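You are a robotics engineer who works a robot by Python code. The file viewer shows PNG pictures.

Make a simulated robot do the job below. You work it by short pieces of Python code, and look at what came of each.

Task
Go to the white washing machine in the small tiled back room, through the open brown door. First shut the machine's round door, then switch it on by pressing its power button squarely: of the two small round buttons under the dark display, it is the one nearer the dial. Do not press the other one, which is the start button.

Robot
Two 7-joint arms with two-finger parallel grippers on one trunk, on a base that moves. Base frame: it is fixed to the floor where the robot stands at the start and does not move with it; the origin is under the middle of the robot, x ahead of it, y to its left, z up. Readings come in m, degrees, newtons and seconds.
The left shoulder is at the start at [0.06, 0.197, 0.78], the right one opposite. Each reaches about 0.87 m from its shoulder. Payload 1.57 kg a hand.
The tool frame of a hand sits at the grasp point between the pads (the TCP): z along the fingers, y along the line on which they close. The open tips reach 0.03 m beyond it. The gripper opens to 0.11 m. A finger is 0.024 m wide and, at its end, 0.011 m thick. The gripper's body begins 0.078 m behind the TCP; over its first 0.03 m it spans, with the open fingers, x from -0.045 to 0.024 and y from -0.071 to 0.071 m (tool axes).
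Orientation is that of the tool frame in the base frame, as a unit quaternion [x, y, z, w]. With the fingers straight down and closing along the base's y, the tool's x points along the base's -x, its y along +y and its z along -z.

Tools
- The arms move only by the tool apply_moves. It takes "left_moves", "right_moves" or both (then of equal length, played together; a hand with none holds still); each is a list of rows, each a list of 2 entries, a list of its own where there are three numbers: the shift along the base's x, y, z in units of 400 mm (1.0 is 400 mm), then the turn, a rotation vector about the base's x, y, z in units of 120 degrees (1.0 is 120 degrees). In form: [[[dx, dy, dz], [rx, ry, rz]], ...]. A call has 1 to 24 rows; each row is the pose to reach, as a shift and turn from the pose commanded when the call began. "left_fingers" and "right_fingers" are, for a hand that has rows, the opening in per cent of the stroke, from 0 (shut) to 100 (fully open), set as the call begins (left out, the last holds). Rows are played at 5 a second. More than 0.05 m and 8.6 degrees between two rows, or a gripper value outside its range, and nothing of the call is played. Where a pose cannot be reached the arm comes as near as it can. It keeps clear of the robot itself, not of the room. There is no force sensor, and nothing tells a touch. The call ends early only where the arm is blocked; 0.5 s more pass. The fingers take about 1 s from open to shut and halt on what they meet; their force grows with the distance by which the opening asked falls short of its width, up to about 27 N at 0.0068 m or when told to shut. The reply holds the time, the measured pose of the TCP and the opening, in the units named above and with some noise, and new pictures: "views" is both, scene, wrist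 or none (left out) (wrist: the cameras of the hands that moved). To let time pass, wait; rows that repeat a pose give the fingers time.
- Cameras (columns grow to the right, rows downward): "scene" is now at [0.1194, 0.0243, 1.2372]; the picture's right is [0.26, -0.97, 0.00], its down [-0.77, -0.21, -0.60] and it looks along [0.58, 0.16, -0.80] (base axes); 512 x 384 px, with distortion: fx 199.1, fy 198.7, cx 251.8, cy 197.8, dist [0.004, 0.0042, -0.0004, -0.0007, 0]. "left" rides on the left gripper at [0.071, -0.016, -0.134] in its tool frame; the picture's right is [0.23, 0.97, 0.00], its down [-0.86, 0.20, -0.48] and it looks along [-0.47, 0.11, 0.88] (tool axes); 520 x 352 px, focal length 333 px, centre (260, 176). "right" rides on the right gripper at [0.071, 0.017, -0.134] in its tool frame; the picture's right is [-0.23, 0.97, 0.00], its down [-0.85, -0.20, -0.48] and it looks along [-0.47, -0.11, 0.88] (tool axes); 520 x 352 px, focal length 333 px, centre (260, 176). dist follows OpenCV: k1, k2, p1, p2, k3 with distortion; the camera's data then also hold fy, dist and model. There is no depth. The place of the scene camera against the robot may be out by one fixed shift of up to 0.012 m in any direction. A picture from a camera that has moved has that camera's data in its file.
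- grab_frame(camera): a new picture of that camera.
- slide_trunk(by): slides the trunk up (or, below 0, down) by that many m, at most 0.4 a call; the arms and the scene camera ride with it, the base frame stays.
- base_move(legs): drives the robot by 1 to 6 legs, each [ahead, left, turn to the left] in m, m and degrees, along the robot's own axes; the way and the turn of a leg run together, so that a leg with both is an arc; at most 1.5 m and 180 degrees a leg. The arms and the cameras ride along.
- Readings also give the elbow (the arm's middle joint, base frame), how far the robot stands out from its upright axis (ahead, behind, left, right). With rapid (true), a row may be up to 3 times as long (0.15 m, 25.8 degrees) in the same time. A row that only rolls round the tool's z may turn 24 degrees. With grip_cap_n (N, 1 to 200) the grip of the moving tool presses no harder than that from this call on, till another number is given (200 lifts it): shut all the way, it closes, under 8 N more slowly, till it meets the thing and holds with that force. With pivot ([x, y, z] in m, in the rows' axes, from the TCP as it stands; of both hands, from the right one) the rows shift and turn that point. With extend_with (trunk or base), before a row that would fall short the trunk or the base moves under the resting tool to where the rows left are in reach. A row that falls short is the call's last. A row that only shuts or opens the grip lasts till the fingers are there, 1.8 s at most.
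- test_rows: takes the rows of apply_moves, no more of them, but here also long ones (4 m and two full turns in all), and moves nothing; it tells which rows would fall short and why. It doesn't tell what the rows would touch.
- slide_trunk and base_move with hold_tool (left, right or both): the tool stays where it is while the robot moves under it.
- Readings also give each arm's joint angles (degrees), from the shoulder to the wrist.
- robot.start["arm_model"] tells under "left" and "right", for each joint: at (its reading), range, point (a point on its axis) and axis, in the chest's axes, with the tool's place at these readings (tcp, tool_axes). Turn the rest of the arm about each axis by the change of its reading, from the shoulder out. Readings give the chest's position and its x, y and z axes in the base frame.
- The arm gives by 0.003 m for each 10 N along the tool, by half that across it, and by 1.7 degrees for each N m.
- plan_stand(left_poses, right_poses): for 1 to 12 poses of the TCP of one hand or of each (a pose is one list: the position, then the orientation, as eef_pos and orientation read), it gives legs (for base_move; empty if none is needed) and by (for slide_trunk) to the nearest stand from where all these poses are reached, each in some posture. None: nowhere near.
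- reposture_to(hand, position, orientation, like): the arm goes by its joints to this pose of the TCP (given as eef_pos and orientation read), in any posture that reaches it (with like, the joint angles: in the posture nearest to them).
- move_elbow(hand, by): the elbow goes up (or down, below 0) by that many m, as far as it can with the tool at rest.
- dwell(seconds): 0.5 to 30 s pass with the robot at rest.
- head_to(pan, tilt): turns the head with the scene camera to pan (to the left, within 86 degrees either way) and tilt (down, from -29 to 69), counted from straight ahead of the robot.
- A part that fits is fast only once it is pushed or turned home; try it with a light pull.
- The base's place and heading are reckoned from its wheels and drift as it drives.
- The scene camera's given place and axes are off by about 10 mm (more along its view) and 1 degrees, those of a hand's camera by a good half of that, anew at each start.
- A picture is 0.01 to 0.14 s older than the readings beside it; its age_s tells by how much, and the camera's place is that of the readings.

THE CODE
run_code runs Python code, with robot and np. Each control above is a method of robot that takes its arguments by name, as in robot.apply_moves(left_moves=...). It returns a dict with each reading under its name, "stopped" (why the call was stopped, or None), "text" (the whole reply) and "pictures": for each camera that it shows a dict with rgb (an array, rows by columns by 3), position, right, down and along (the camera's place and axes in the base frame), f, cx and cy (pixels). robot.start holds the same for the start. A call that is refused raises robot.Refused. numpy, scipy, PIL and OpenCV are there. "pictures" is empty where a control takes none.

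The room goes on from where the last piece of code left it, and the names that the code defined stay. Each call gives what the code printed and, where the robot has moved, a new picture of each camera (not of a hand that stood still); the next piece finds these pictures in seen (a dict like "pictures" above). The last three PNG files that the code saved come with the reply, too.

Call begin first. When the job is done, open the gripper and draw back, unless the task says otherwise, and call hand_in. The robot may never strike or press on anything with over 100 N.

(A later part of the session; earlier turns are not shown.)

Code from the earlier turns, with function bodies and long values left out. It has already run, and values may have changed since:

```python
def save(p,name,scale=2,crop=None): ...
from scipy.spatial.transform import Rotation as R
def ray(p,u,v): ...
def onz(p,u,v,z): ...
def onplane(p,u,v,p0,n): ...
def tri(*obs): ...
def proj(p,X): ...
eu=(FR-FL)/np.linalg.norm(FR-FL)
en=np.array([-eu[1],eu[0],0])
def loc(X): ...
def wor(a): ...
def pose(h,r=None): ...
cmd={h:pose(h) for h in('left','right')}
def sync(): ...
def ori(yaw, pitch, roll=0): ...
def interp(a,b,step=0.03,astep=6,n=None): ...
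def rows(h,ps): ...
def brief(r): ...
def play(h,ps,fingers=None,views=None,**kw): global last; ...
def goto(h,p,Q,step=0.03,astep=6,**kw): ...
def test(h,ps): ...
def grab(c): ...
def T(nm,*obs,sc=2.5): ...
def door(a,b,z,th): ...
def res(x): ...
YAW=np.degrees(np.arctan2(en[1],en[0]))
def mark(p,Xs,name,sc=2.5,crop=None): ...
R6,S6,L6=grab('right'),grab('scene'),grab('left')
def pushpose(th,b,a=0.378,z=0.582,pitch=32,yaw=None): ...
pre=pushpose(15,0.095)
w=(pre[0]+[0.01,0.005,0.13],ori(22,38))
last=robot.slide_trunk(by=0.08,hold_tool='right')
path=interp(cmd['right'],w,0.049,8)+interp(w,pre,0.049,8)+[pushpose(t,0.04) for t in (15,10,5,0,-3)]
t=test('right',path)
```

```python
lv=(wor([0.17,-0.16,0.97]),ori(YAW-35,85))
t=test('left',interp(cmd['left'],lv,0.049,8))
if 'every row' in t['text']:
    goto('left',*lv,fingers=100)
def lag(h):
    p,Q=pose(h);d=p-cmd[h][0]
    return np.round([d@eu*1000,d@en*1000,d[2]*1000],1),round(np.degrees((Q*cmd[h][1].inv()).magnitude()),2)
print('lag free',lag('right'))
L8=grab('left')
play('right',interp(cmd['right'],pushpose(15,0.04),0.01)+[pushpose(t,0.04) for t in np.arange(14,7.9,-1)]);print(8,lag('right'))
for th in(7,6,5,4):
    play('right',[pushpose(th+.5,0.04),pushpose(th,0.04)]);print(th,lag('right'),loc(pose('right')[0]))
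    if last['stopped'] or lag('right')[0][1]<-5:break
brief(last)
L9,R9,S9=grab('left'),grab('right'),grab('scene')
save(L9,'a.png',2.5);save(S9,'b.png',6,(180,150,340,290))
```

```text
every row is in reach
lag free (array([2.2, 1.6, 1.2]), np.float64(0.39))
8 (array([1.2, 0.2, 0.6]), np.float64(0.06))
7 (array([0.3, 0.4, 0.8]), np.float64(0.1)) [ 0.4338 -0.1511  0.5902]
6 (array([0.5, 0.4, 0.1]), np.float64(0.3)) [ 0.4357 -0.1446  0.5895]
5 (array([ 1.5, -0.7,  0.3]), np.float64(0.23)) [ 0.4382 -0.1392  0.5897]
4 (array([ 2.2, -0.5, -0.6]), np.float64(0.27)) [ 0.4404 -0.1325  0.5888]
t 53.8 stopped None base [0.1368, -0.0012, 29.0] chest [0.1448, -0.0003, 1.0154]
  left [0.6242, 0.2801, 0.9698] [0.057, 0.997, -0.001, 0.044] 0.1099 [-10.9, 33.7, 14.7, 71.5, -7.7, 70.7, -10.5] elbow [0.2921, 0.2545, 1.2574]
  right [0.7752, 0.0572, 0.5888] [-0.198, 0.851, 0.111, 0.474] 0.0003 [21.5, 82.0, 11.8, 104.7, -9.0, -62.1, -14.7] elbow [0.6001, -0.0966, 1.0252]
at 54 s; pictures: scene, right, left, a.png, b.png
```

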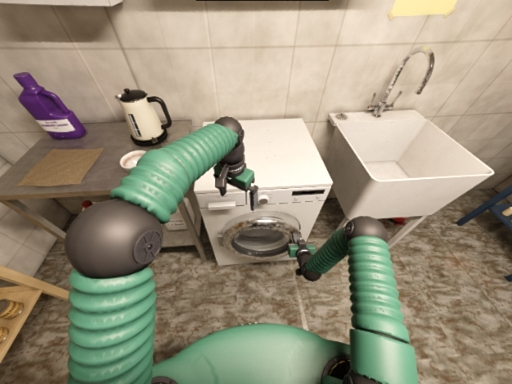

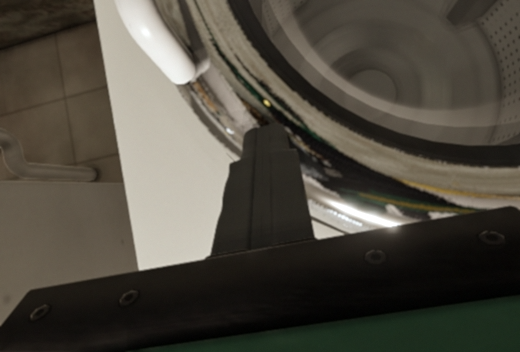

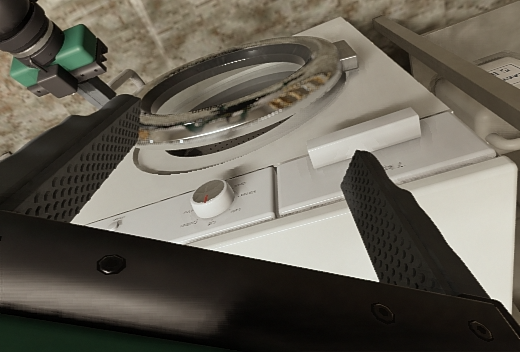

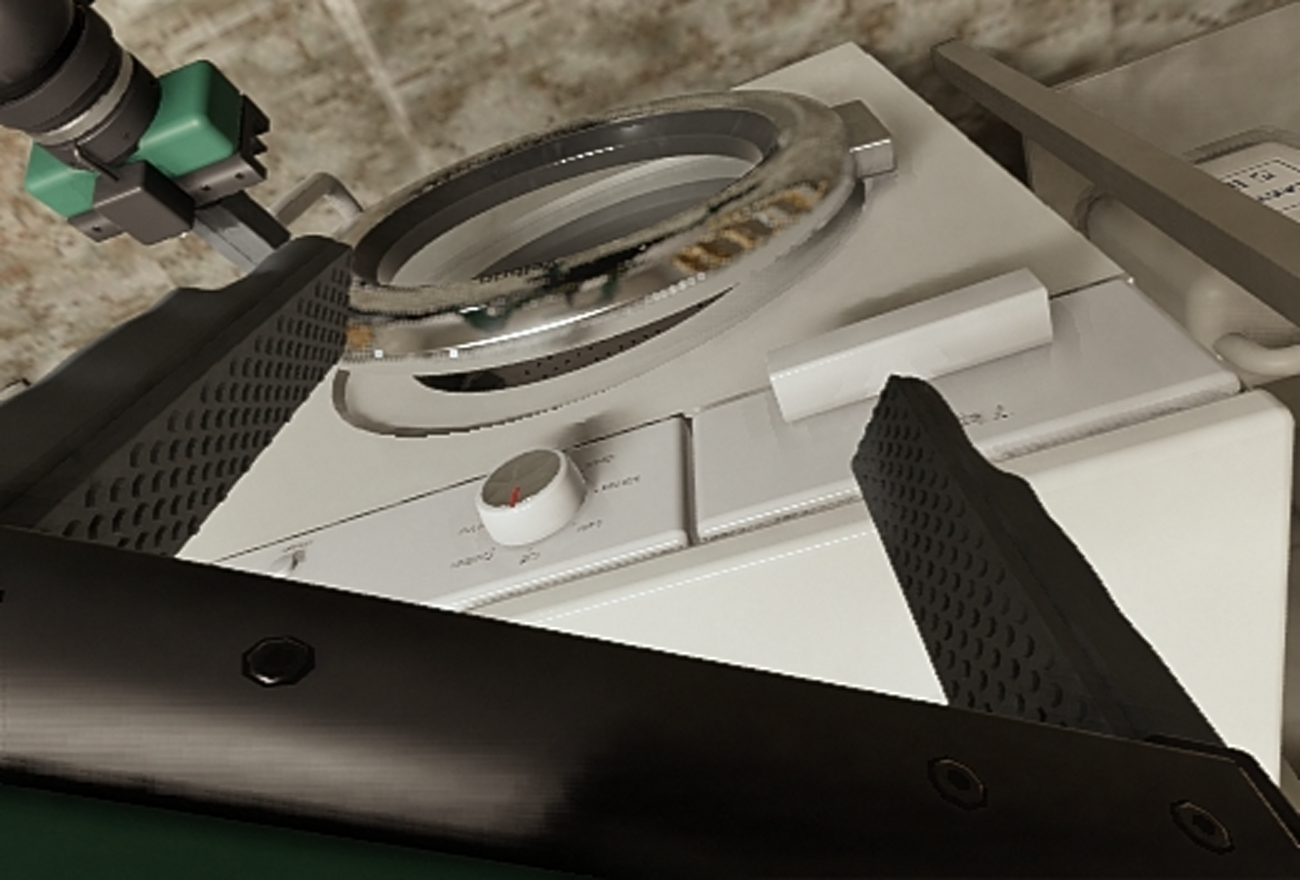

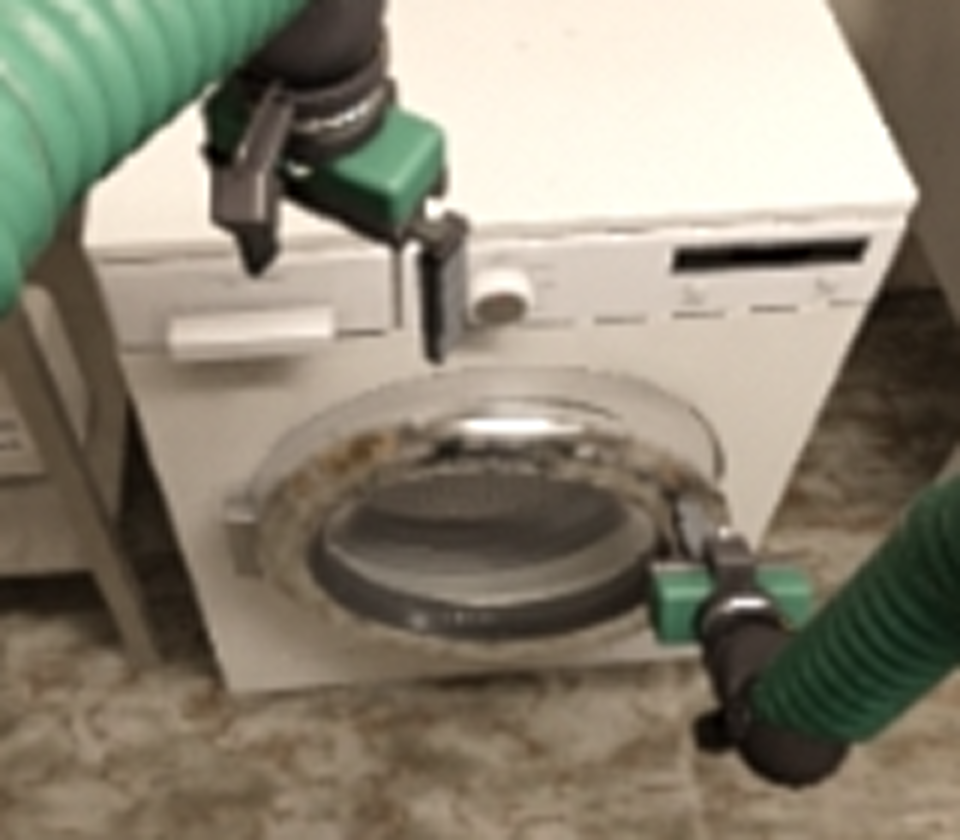

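```python
goto('left',wor([0.24,-0.15,0.97]),ori(YAW-35,85))
th=4
log=[]
while th>-3:
    th-=0.5
    play('right',[pushpose(th,0.04)]);l=lag('right');print(th,l,loc(pose('right')[0]),last['chest position'])
    if last['stopped'] or l[0][1]<-4.5:break
L10,R10,S10=grab('left'),grab('right'),grab('scene')
save(L10,'a.png',2.5);save(S10,'b.png',6,(180,150,340,290))
```

```text
3.5 (array([ 1.3, -0. , -0.5]), np.float64(0.33)) [ 0.4402 -0.1288  0.5889] [0.1449, -0.0005, 1.0154]
3.0 (array([0.4, 0.2, 0.7]), np.float64(0.16)) [ 0.44   -0.1253  0.5901] [0.1449, -0.0006, 1.0154]
2.5 (array([ 0.8,  1.2, -0.1]), np.float64(0.34)) [ 0.4411 -0.121   0.5893] [0.145, -0.0005, 1.0154]
2.0 (array([ 0.7,  0.5, -0.8]), np.float64(0.24)) [ 0.4415 -0.1184  0.5886] [0.1451, -0.0005, 1.0154]
1.5 (array([1.1, 0.6, 0.6]), np.float64(0.39)) [ 0.4425 -0.1151  0.59  ] [0.145, -0.0005, 1.0154]
1.0 (array([ 1.5,  1.2, -0.2]), np.float64(0.15)) [ 0.4435 -0.1111  0.5892] [0.145, -0.0005, 1.0154]
0.5 (array([-0.8,  1.3,  1. ]), np.float64(0.27)) [ 0.4417 -0.1077  0.5904] [0.145, -0.0005, 1.0154]
0.0 (array([1.5, 0.5, 0.4]), np.float64(0.23)) [ 0.4445 -0.1052  0.5898] [0.1451, -0.0006, 1.0154]
-0.5 (array([-0.7, -0.1,  0.3]), np.float64(0.23)) [ 0.4427 -0.1026  0.5897] [0.145, -0.0005, 1.0154]
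-1.0 (array([0.5, 0.9, 1.5]), np.float64(0.07)) [ 0.4444 -0.0982  0.5909] [0.145, -0.0006, 1.0154]
-1.5 (array([-0.8,  0.1,  0.7]), np.float64(0.21)) [ 0.4435 -0.0957  0.5901] [0.1451, -0.0005, 1.0154]
-2.0 (array([ 0.5,  0.8, -1. ]), np.float64(0.38)) [ 0.4452 -0.0917  0.5884] [0.1451, -0.0006, 1.0154]
-2.5 (array([ 1.3, -2.2, -0.1]), np.float64(0.36)) [ 0.4463 -0.0914  0.5893] [0.1438, 0.0004, 1.0149]
-3.0 (array([ 1.3, -5.4, -0. ]), np.float64(0.13)) [ 0.4466 -0.0913  0.5894] [0.1427, -0.0007, 1.0151]
at 63 s; pictures: scene, right, left, a.png, b.png
```

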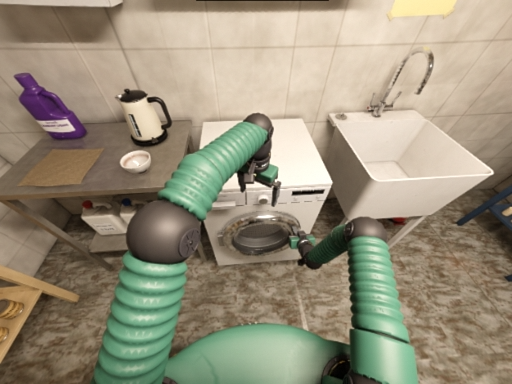

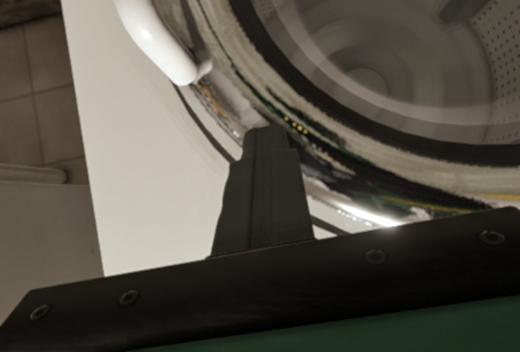

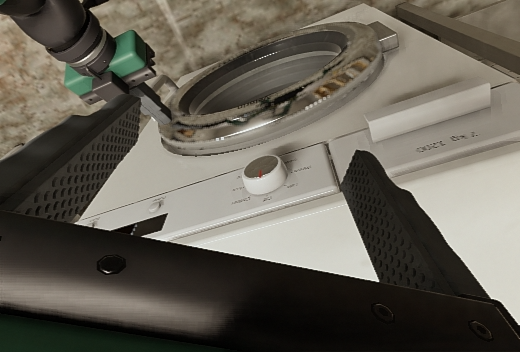

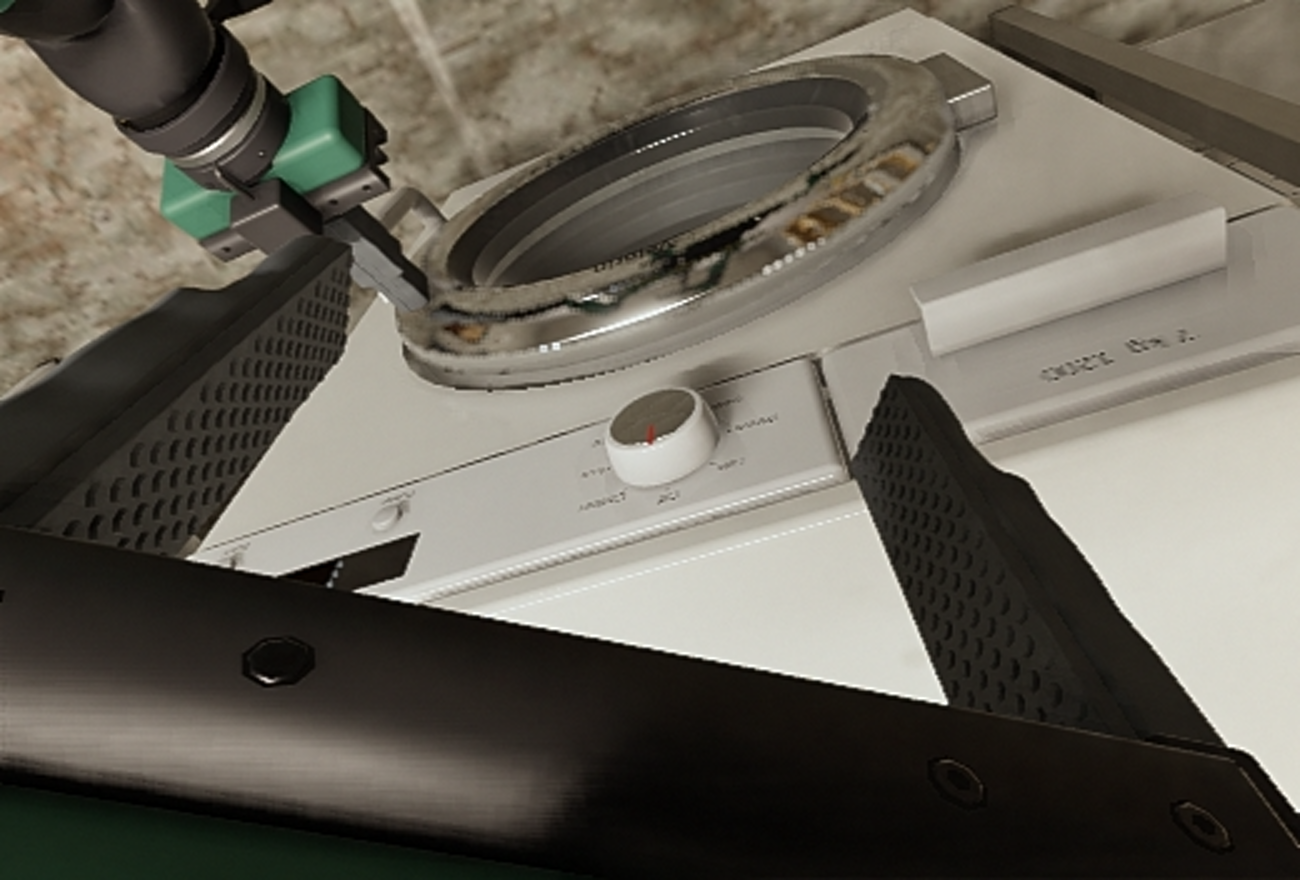

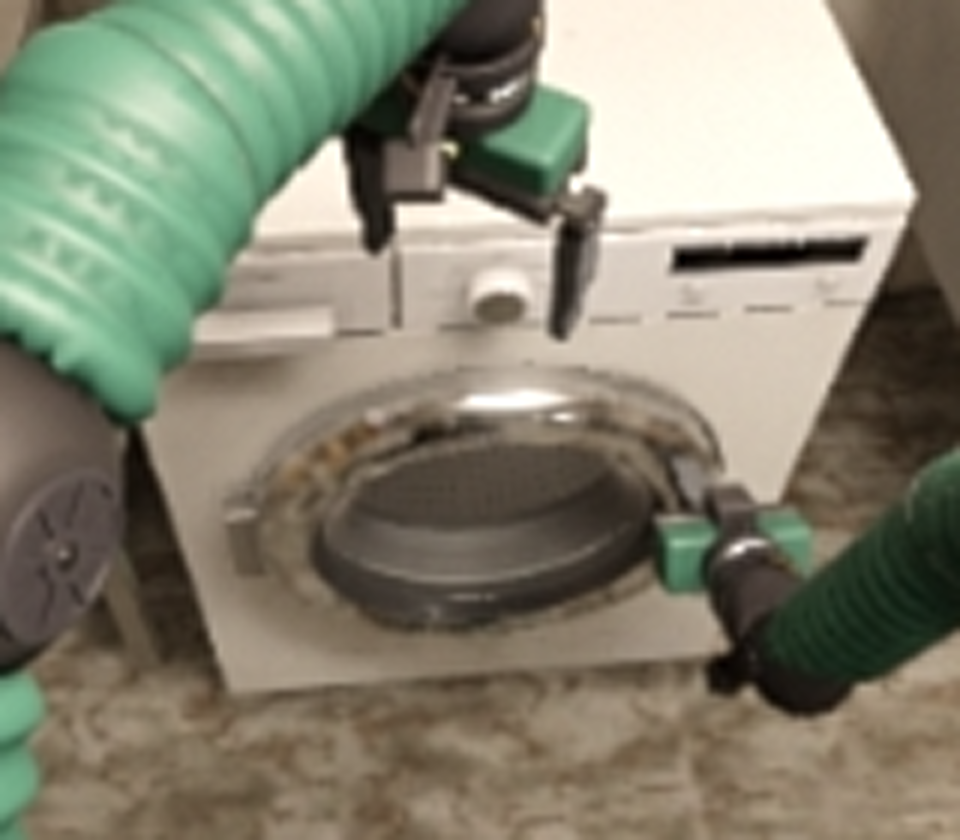

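```python
save(L10,'a.png',6,(130,10,400,190))
for th in(-3.3,-3.6,-3.85):
    play('right',[pushpose(th,0.04)]);l=lag('right');print(th,l,loc(pose('right')[0]),last['chest position'],last['robot x, y, heading'])
    if last['stopped'] or l[0][1]<-10 or l[0][1]>-3:break
L11,R11=grab('left'),grab('right')
save(L11,'b.png',6,(130,10,400,190))
```

```text
-3.3 (array([ 1.1, -7.4, -0. ]), np.float64(0.24)) [ 0.4466 -0.0913  0.5894] [0.1423, -0.0012, 1.0152] [0.1367, -0.0012, 29.0]
-3.6 (array([ 0.9, -9.4,  0.1]), np.float64(0.33)) [ 0.4466 -0.0913  0.5895] [0.1418, -0.0013, 1.0152] [0.1367, -0.0012, 29.0]
-3.85 (array([  2. , -11.1,   1.8]), np.float64(0.46)) [ 0.4479 -0.0914  0.5912] [0.1424, -0.0004, 1.0152] [0.1367, -0.0012, 29.0]
at 65 s; pictures: scene, a.png, b.png
```

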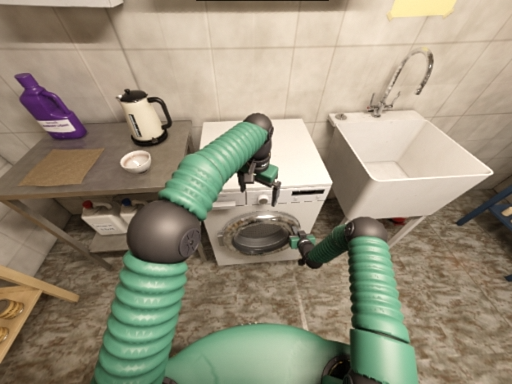

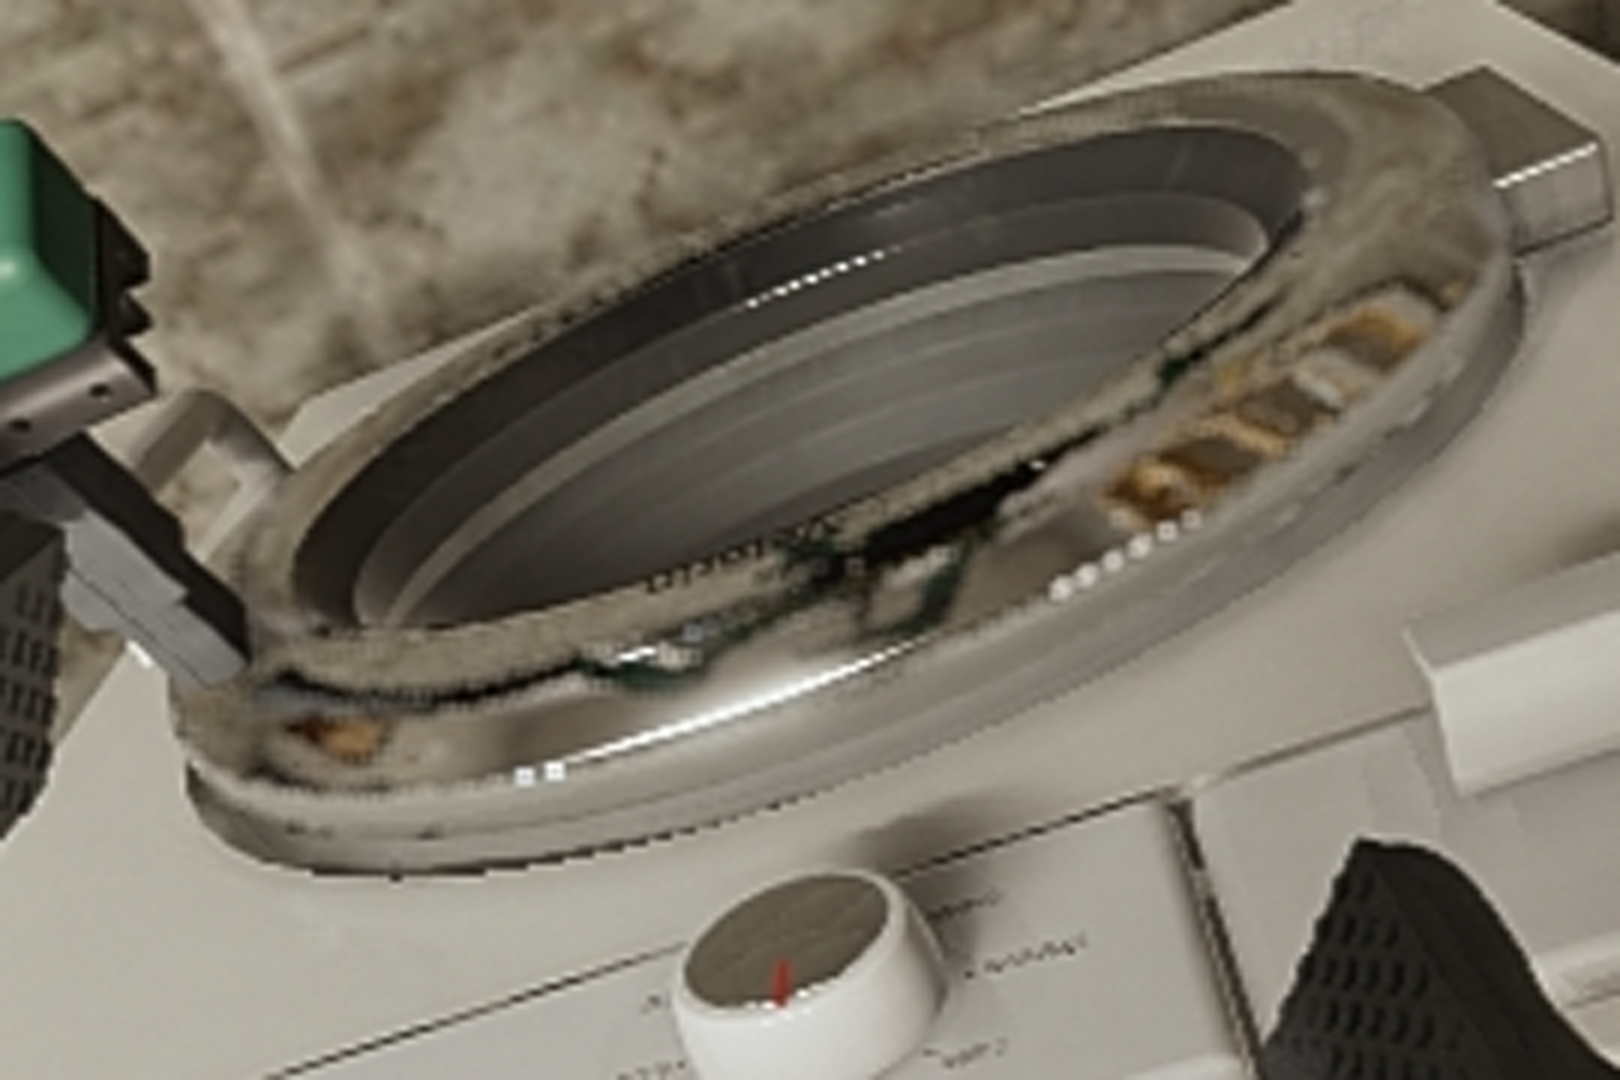

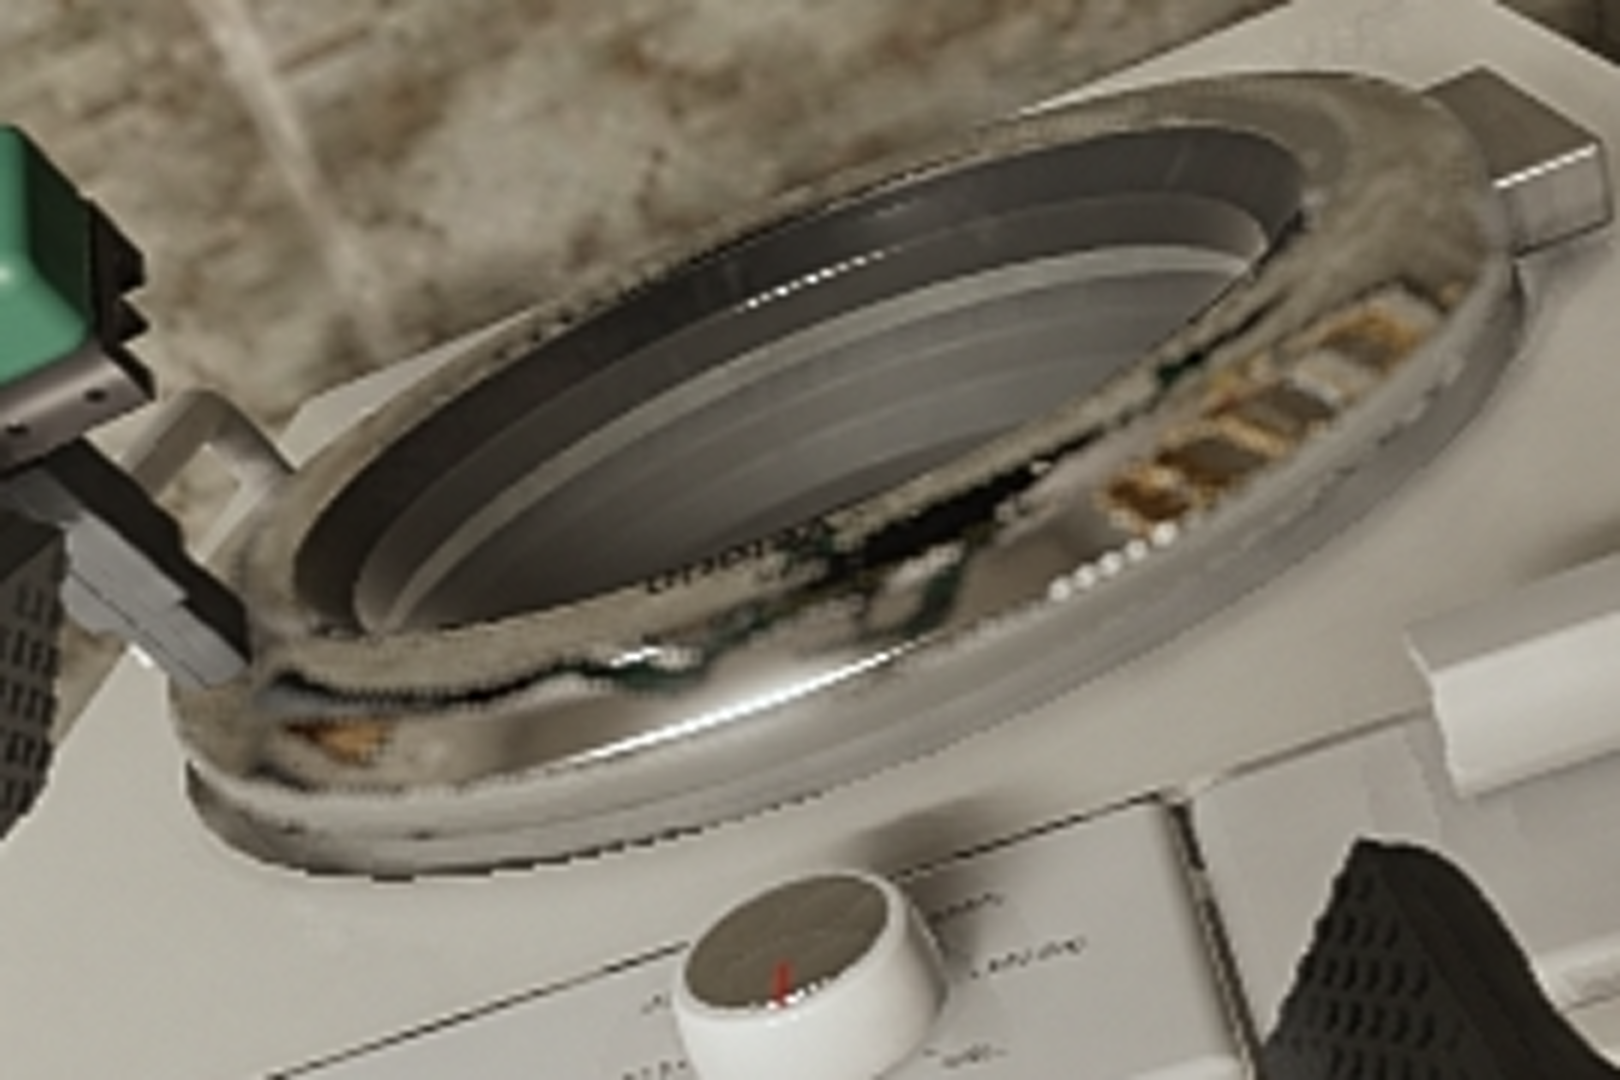

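```python
play('right',interp(cmd['right'],pushpose(-2,0.06),0.006))
goto('right',*pushpose(0,0.12),step=0.02)
last=robot.dwell(seconds=2);brief(last)
L12,R12,S12=grab('left'),grab('right'),grab('scene')
save(L12,'a.png',6,(130,10,400,190));save(S12,'b.png',6,(180,150,340,290))
```

```text
t 69.4 stopped None base [0.1368, -0.0012, 29.0] chest [0.1442, 0.0007, 1.0232]
  left [0.6662, 0.2236, 0.9712] [0.057, 0.997, -0.001, 0.044] 0.1099 [-19.2, 42.2, 14.5, 57.9, -9.7, 75.7, -4.0] elbow [0.3308, 0.2304, 1.2328]
  right [0.7297, 0.0311, 0.5909] [-0.214, 0.848, 0.118, 0.471] 0.0003 [24.7, 83.4, 9.7, 112.4, -14.5, -70.0, -15.8] elbow [0.6036, -0.1162, 1.027]
at 69 s; pictures: scene, right, a.png, b.png
```

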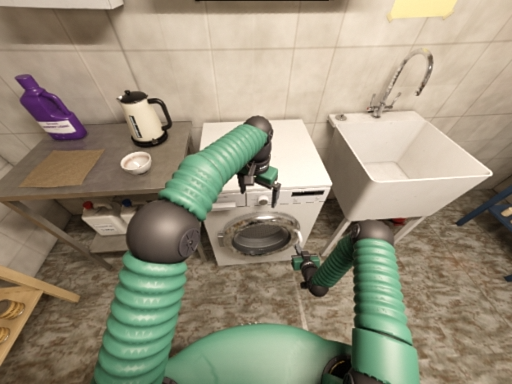

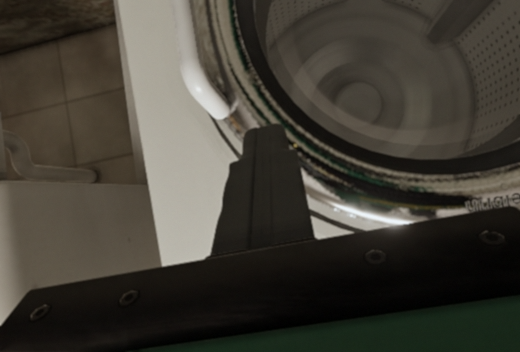

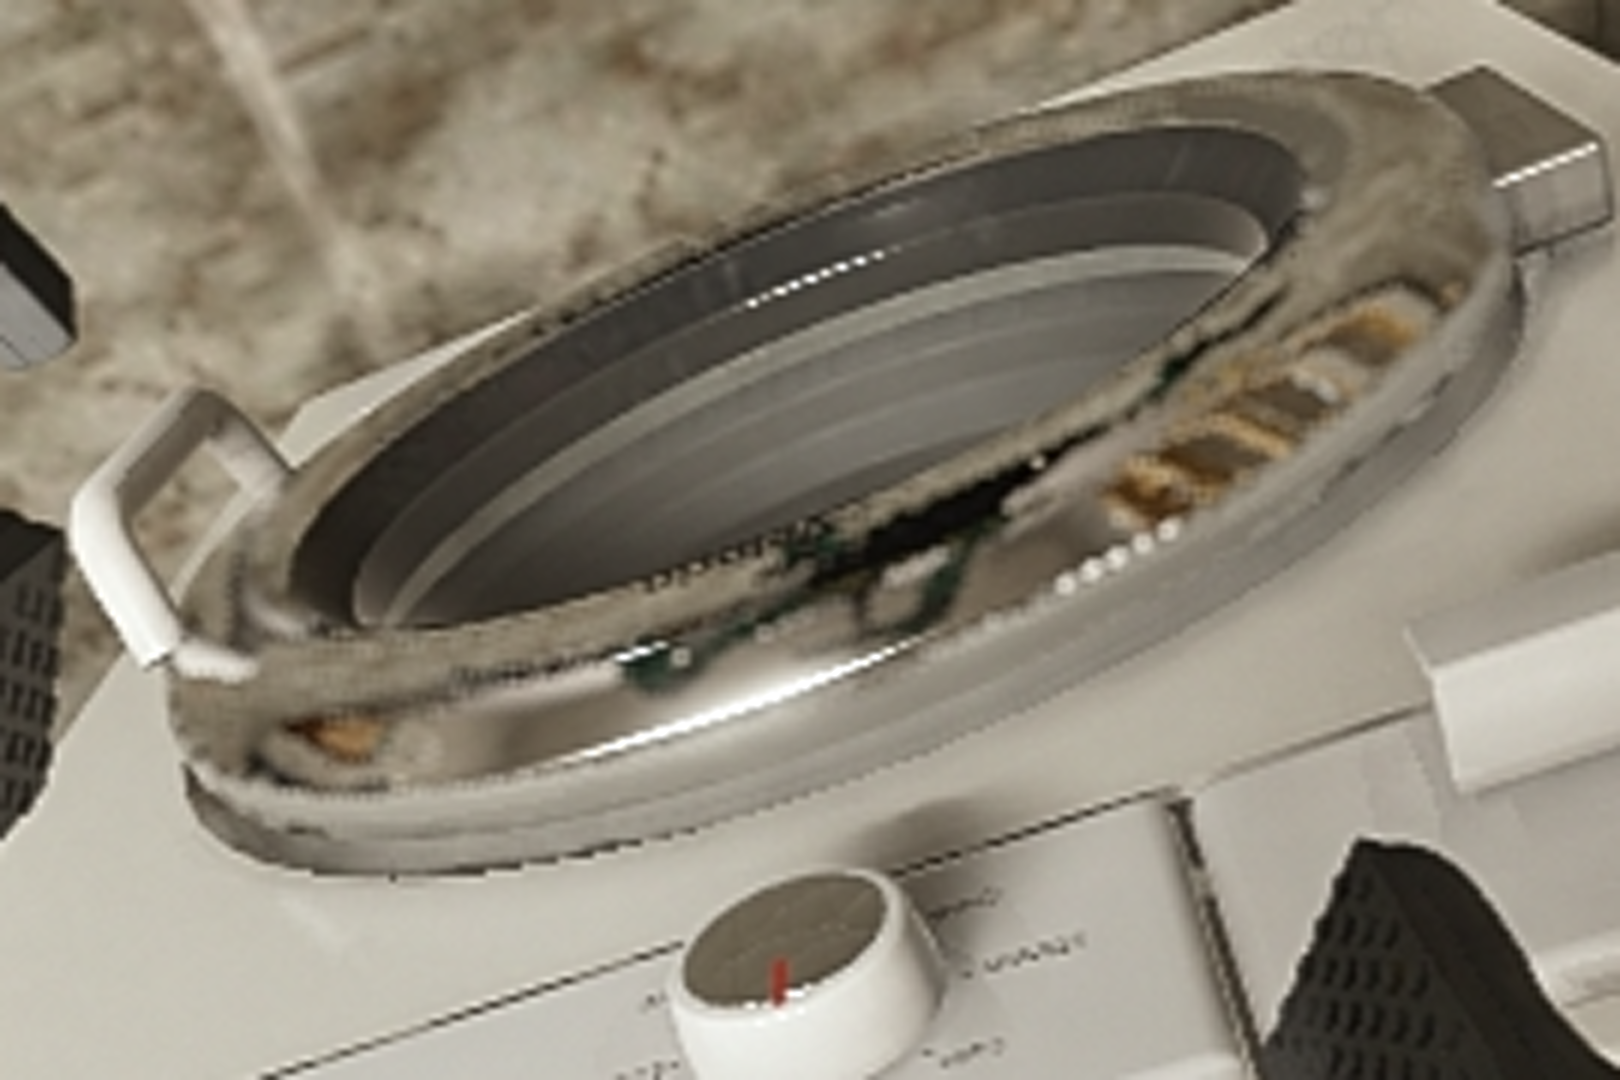

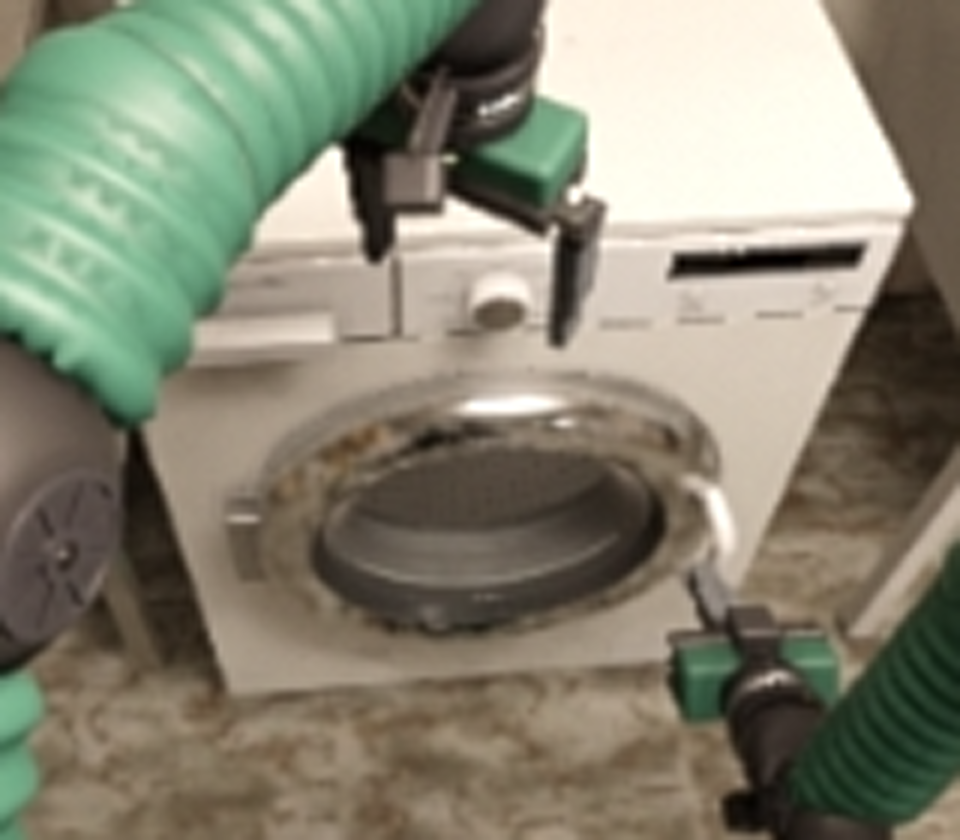

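```python
goto('left',wor([0.02,-0.27,1.0]),ori(YAW-20,75))
w1=(wor([0.48,-0.17,0.72]),ori(YAW,40))
w2=(wor([0.48,-0.14,0.93]),ori(YAW+5,65))
w3=(wor([0.47,-0.02,0.95]),ori(YAW+10,72))
path=interp(cmd['right'],w1,0.049,8)+interp(w1,w2,0.049,8)+interp(w2,w3,0.049,8)
t=test('right',path)
```

```text
every row is in reach
at 72 s; pictures: scene, left
```

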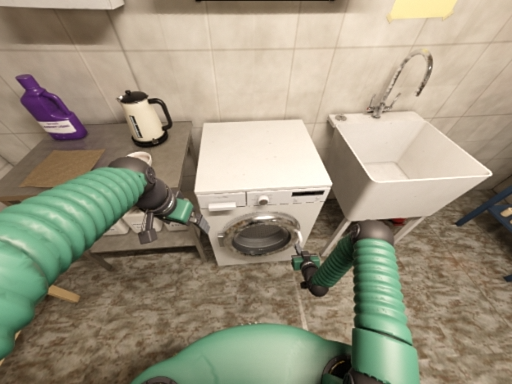

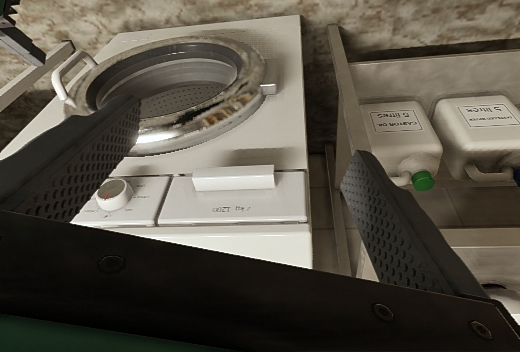

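```python
Q3=R.from_rotvec(eu*np.radians(24))*ori(YAW+90,88)
print(Q3.apply([0,0,1])@en)
w2=(wor([0.48,-0.14,0.95]),ori(YAW+5,65))
w3=(wor([0.50,-0.02,0.97]),Q3)
print('cam',loc(w3[0]+Q3.apply([0.071,0.017,-0.134])))
path=interp(cmd['right'],w1,0.049,8)+interp(w1,w2,0.049,8)+interp(w2,w3,0.049,8)
print(len(path));t=test('right',path[:24])
if 'every row' in t['text'] and len(path)<=24:
    goto('right',*w1,fingers=100);Ra=grab('right')
    goto('right',*w2);Rb=grab('right')
    goto('right',*w3);brief(last);Rc=grab('right')
    save(Ra,'a.png',2.5);save(Rb,'b.png',2.5);save(Rc,'c.png',2.5)
```

```text
0.4064888701024948
cam [ 0.5756 -0.089   1.0832]
19
every row is in reach
t 78.8 stopped None base [0.1368, -0.0012, 29.0] chest [0.1453, 0.0002, 1.0196]
  left [0.4568, 0.3609, 1.0] [-0.071, 0.989, 0.009, 0.132] 0.1099 [5.6, -0.7, 7.5, 115.0, 6.3, 51.4, -22.3] elbow [0.1279, 0.2153, 1.331]
  right [0.9044, 0.0573, 0.9702] [0.842, -0.498, 0.092, -0.185] 0.11 [36.3, 50.9, 49.3, 58.4, -36.4, 60.1, -85.6] elbow [0.5506, -0.1486, 1.1986]
at 79 s; pictures: scene, right, a.png, b.png, c.png
```

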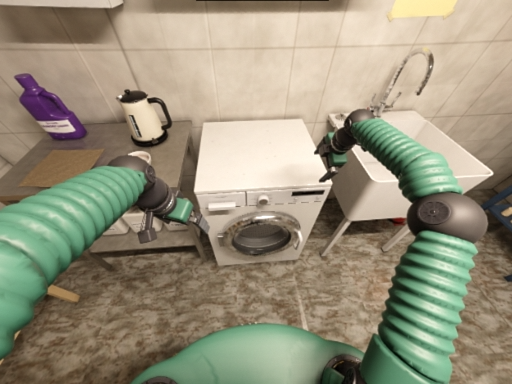

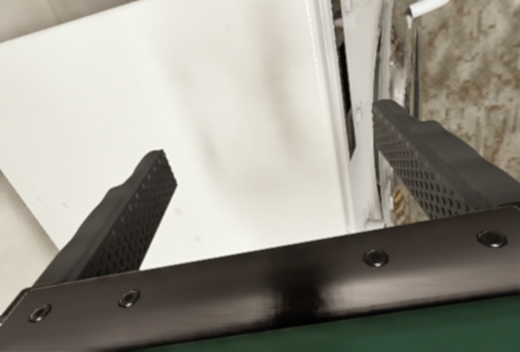

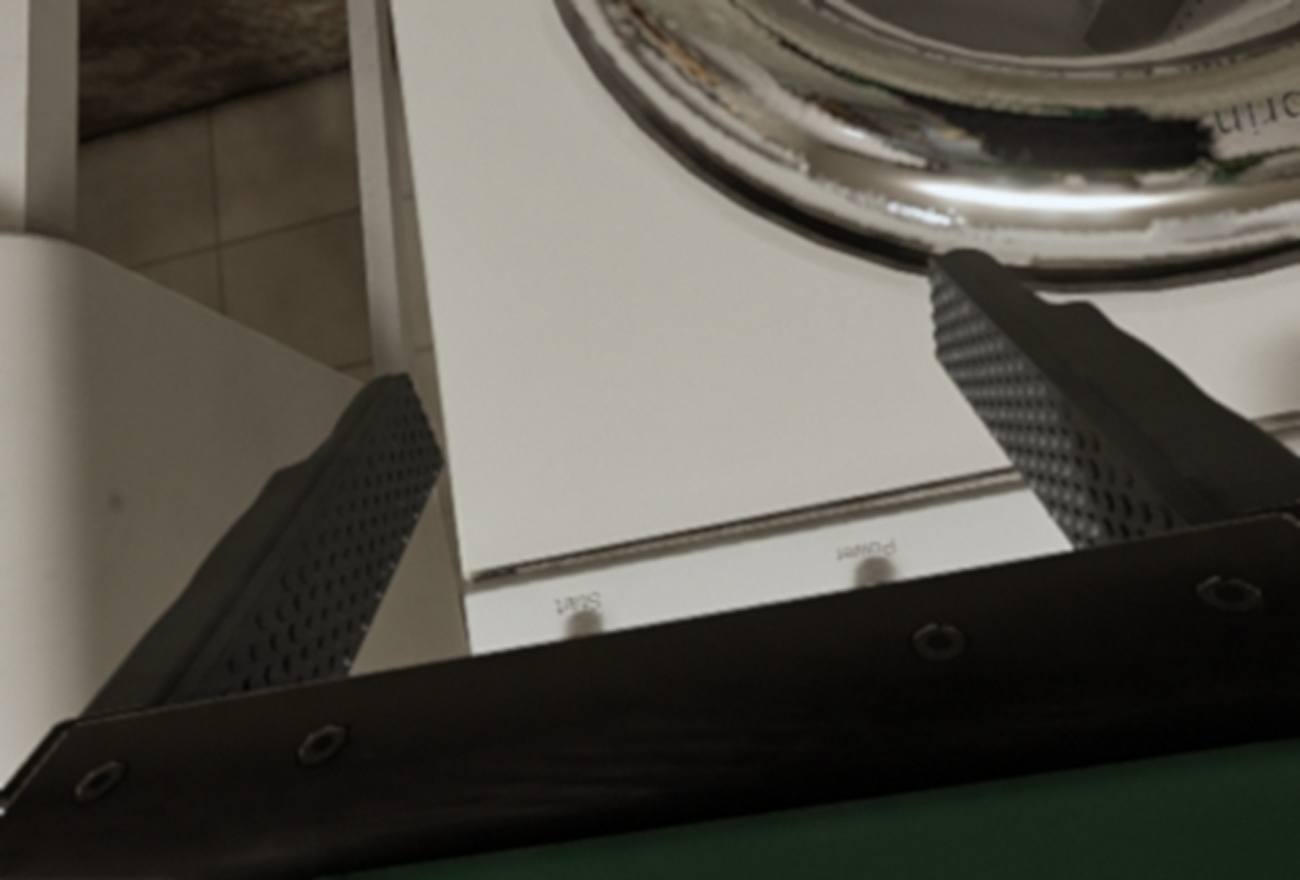

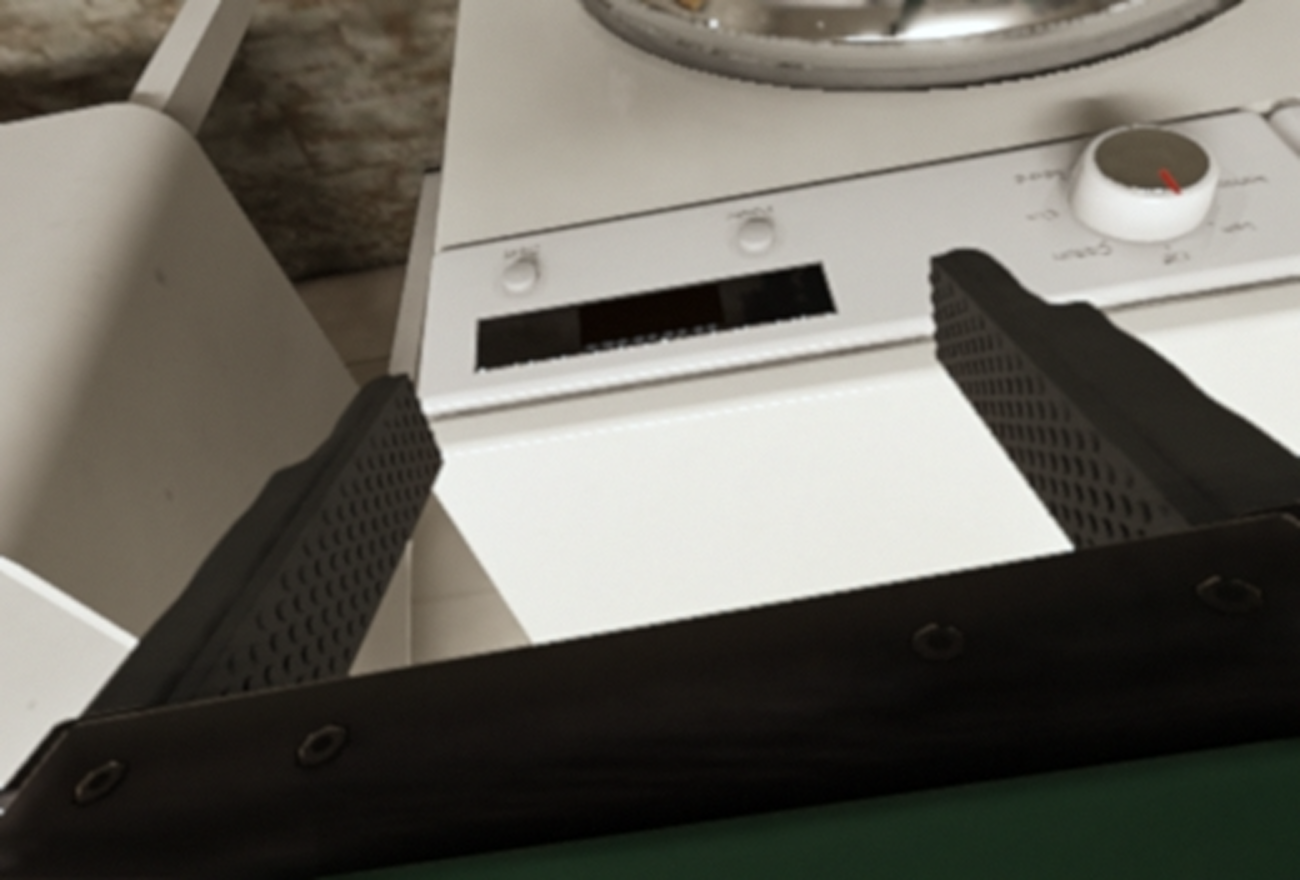

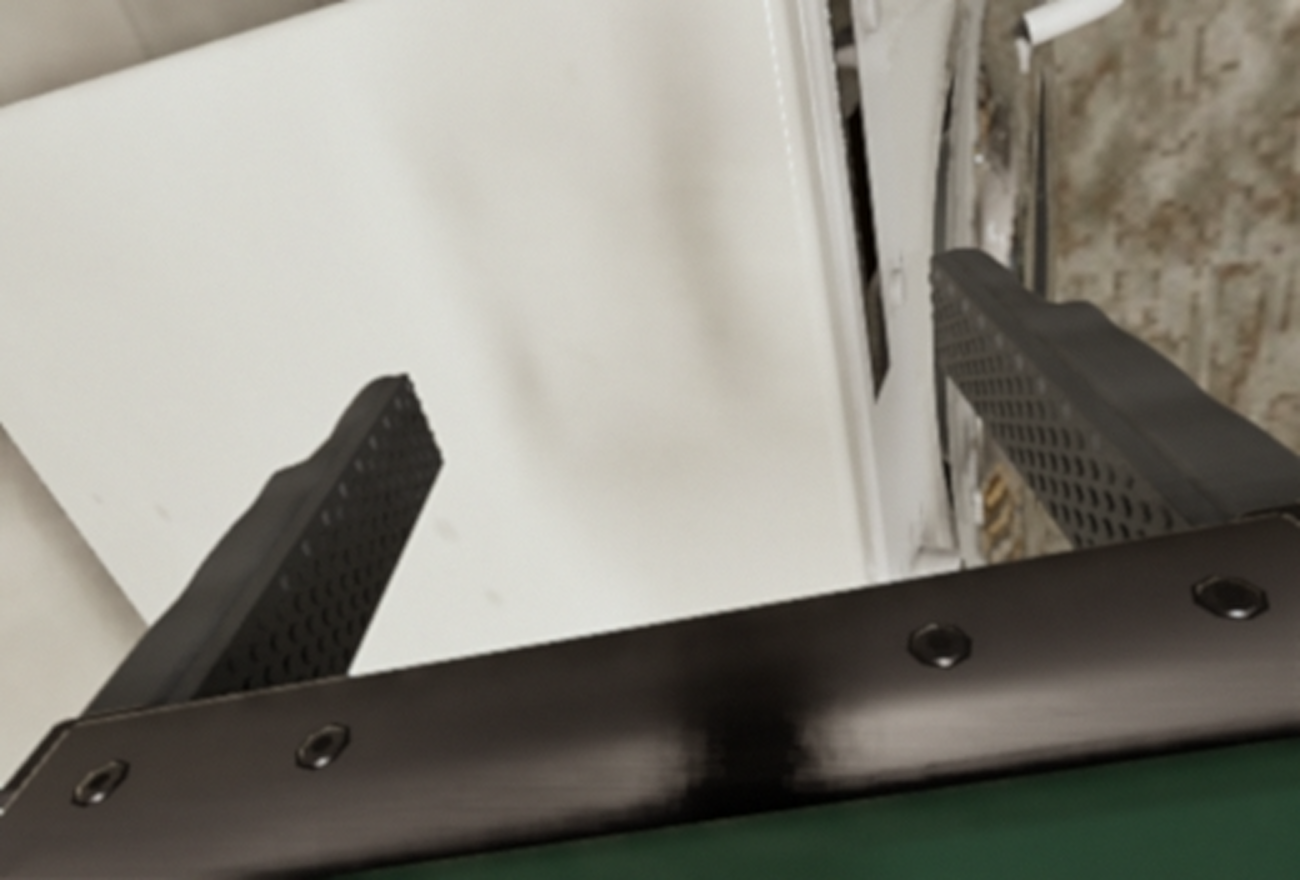

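```python
goto('right',*w2)
last=robot.base_move(legs=[[-0.10,0,0]]);sync()
last=robot.slide_trunk(by=-0.14);sync();brief(last)
print(loc(cmd['right'][0]),loc(cmd['left'][0]))
v1=(wor([0.46,-0.18,0.77]),ori(YAW,15))
v2=(wor([0.46,-0.16,0.76]),ori(YAW,0))
v3=(wor([0.46,-0.03,0.76]),ori(YAW,0))
path=interp(cmd['right'],v1,0.049,8)+interp(v1,v2,0.049,8)+interp(v2,v3,0.049,8)
t=test('right',path)
```

```text
t 86.5 stopped None base [0.0526, -0.0516, 29.2] chest [0.0542, -0.0492, 0.8816]
  left [0.3683, 0.3117, 0.8607] [-0.072, 0.989, 0.011, 0.132] 0.1099 [6.4, -0.4, 8.3, 115.2, 6.3, 50.8, -22.2] elbow [0.0412, 0.1651, 1.1929]
  right [0.6994, -0.0306, 0.8097] [-0.279, 0.935, 0.062, 0.208] 0.11 [45.1, 24.3, 38.3, 101.1, -13.5, 35.4, -7.4] elbow [0.353, -0.2136, 1.1553]
[ 0.482  -0.2408  0.8097] [ 0.0239 -0.371   0.8607]
every row is in reach
at 87 s; pictures: scene, right, left
```

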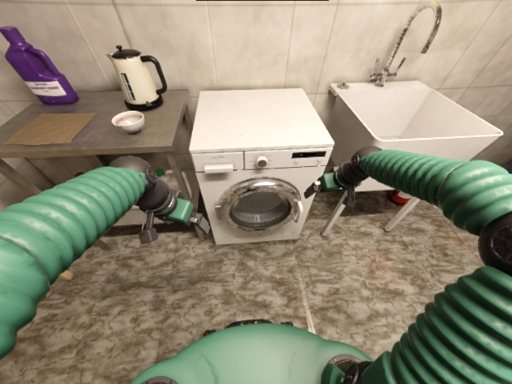

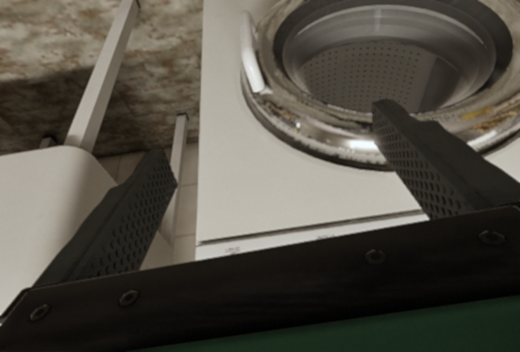

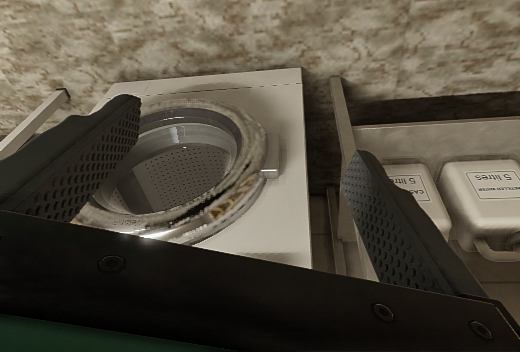

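```python
goto('right',*v1)
views=[]
VP=[(wor([0.46,-0.17,0.76]),ori(YAW,0)),
    (wor([0.46,-0.14,0.76]),ori(YAW,0,60)),
    (wor([0.46,-0.14,0.76]),ori(YAW,0,-60)),
    (wor([0.46,-0.10,0.76]),ori(YAW,0)),
    (wor([0.44,-0.13,0.83]),ori(YAW-20,35)),
    (wor([0.53,-0.13,0.79]),ori(YAW+20,15))]
for p,Q in VP:
    t=robot.test_rows(right_moves=rows('right',interp(cmd['right'],(p,Q),0.049,8)))
    if 'every row' not in t['text']: print(t['text']);continue
    goto('right',p,Q)
    if last['stopped']:break
    last=robot.dwell(seconds=0.5)
    g=robot.grab_frame(camera='right');pic=g['pictures']['right'];pic['pose']=pose('right',g) if 'right_eef_pos' in g else pose('right')
    views.append(pic);print(loc(pic['pose'][0]),last['right_joint angles'],'right_eef_pos' in g)
def sheet(ps,name,sc=1.5,cols=2):
    ims=[p['rgb'] for p in ps]
    while len(ims)%cols: ims.append(np.zeros_like(ims[0]))
    save(np.vstack([np.hstack(ims[i:i+cols]) for i in range(0,len(ims),cols)]),name,sc)
sheet(views,'a.png')
```

```text
[ 0.4608 -0.17    0.7602] [34.7, 52.8, 24.3, 120.5, -18.1, -75.2, -15.4] False
[ 0.4598 -0.1406  0.7601] [48.2, 63.4, 43.1, 114.2, -21.1, -65.9, 28.6] False
[ 0.4599 -0.1407  0.7602] [16.5, 50.7, 5.6, 114.2, -12.7, -74.5, -60.8] False
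[ 0.4591 -0.1007  0.7598] [30.4, 57.3, 24.4, 104.7, -16.4, -65.0, -14.2] False
[ 0.4401 -0.1295  0.8304] [6.2, 28.1, 9.8, 101.5, 81.4, -22.1, -70.7] False
[ 0.5306 -0.1313  0.7901] [76.4, 79.3, 76.1, 97.9, -51.2, 0.1, -29.9] False
at 107 s; pictures: scene, right, a.png
```

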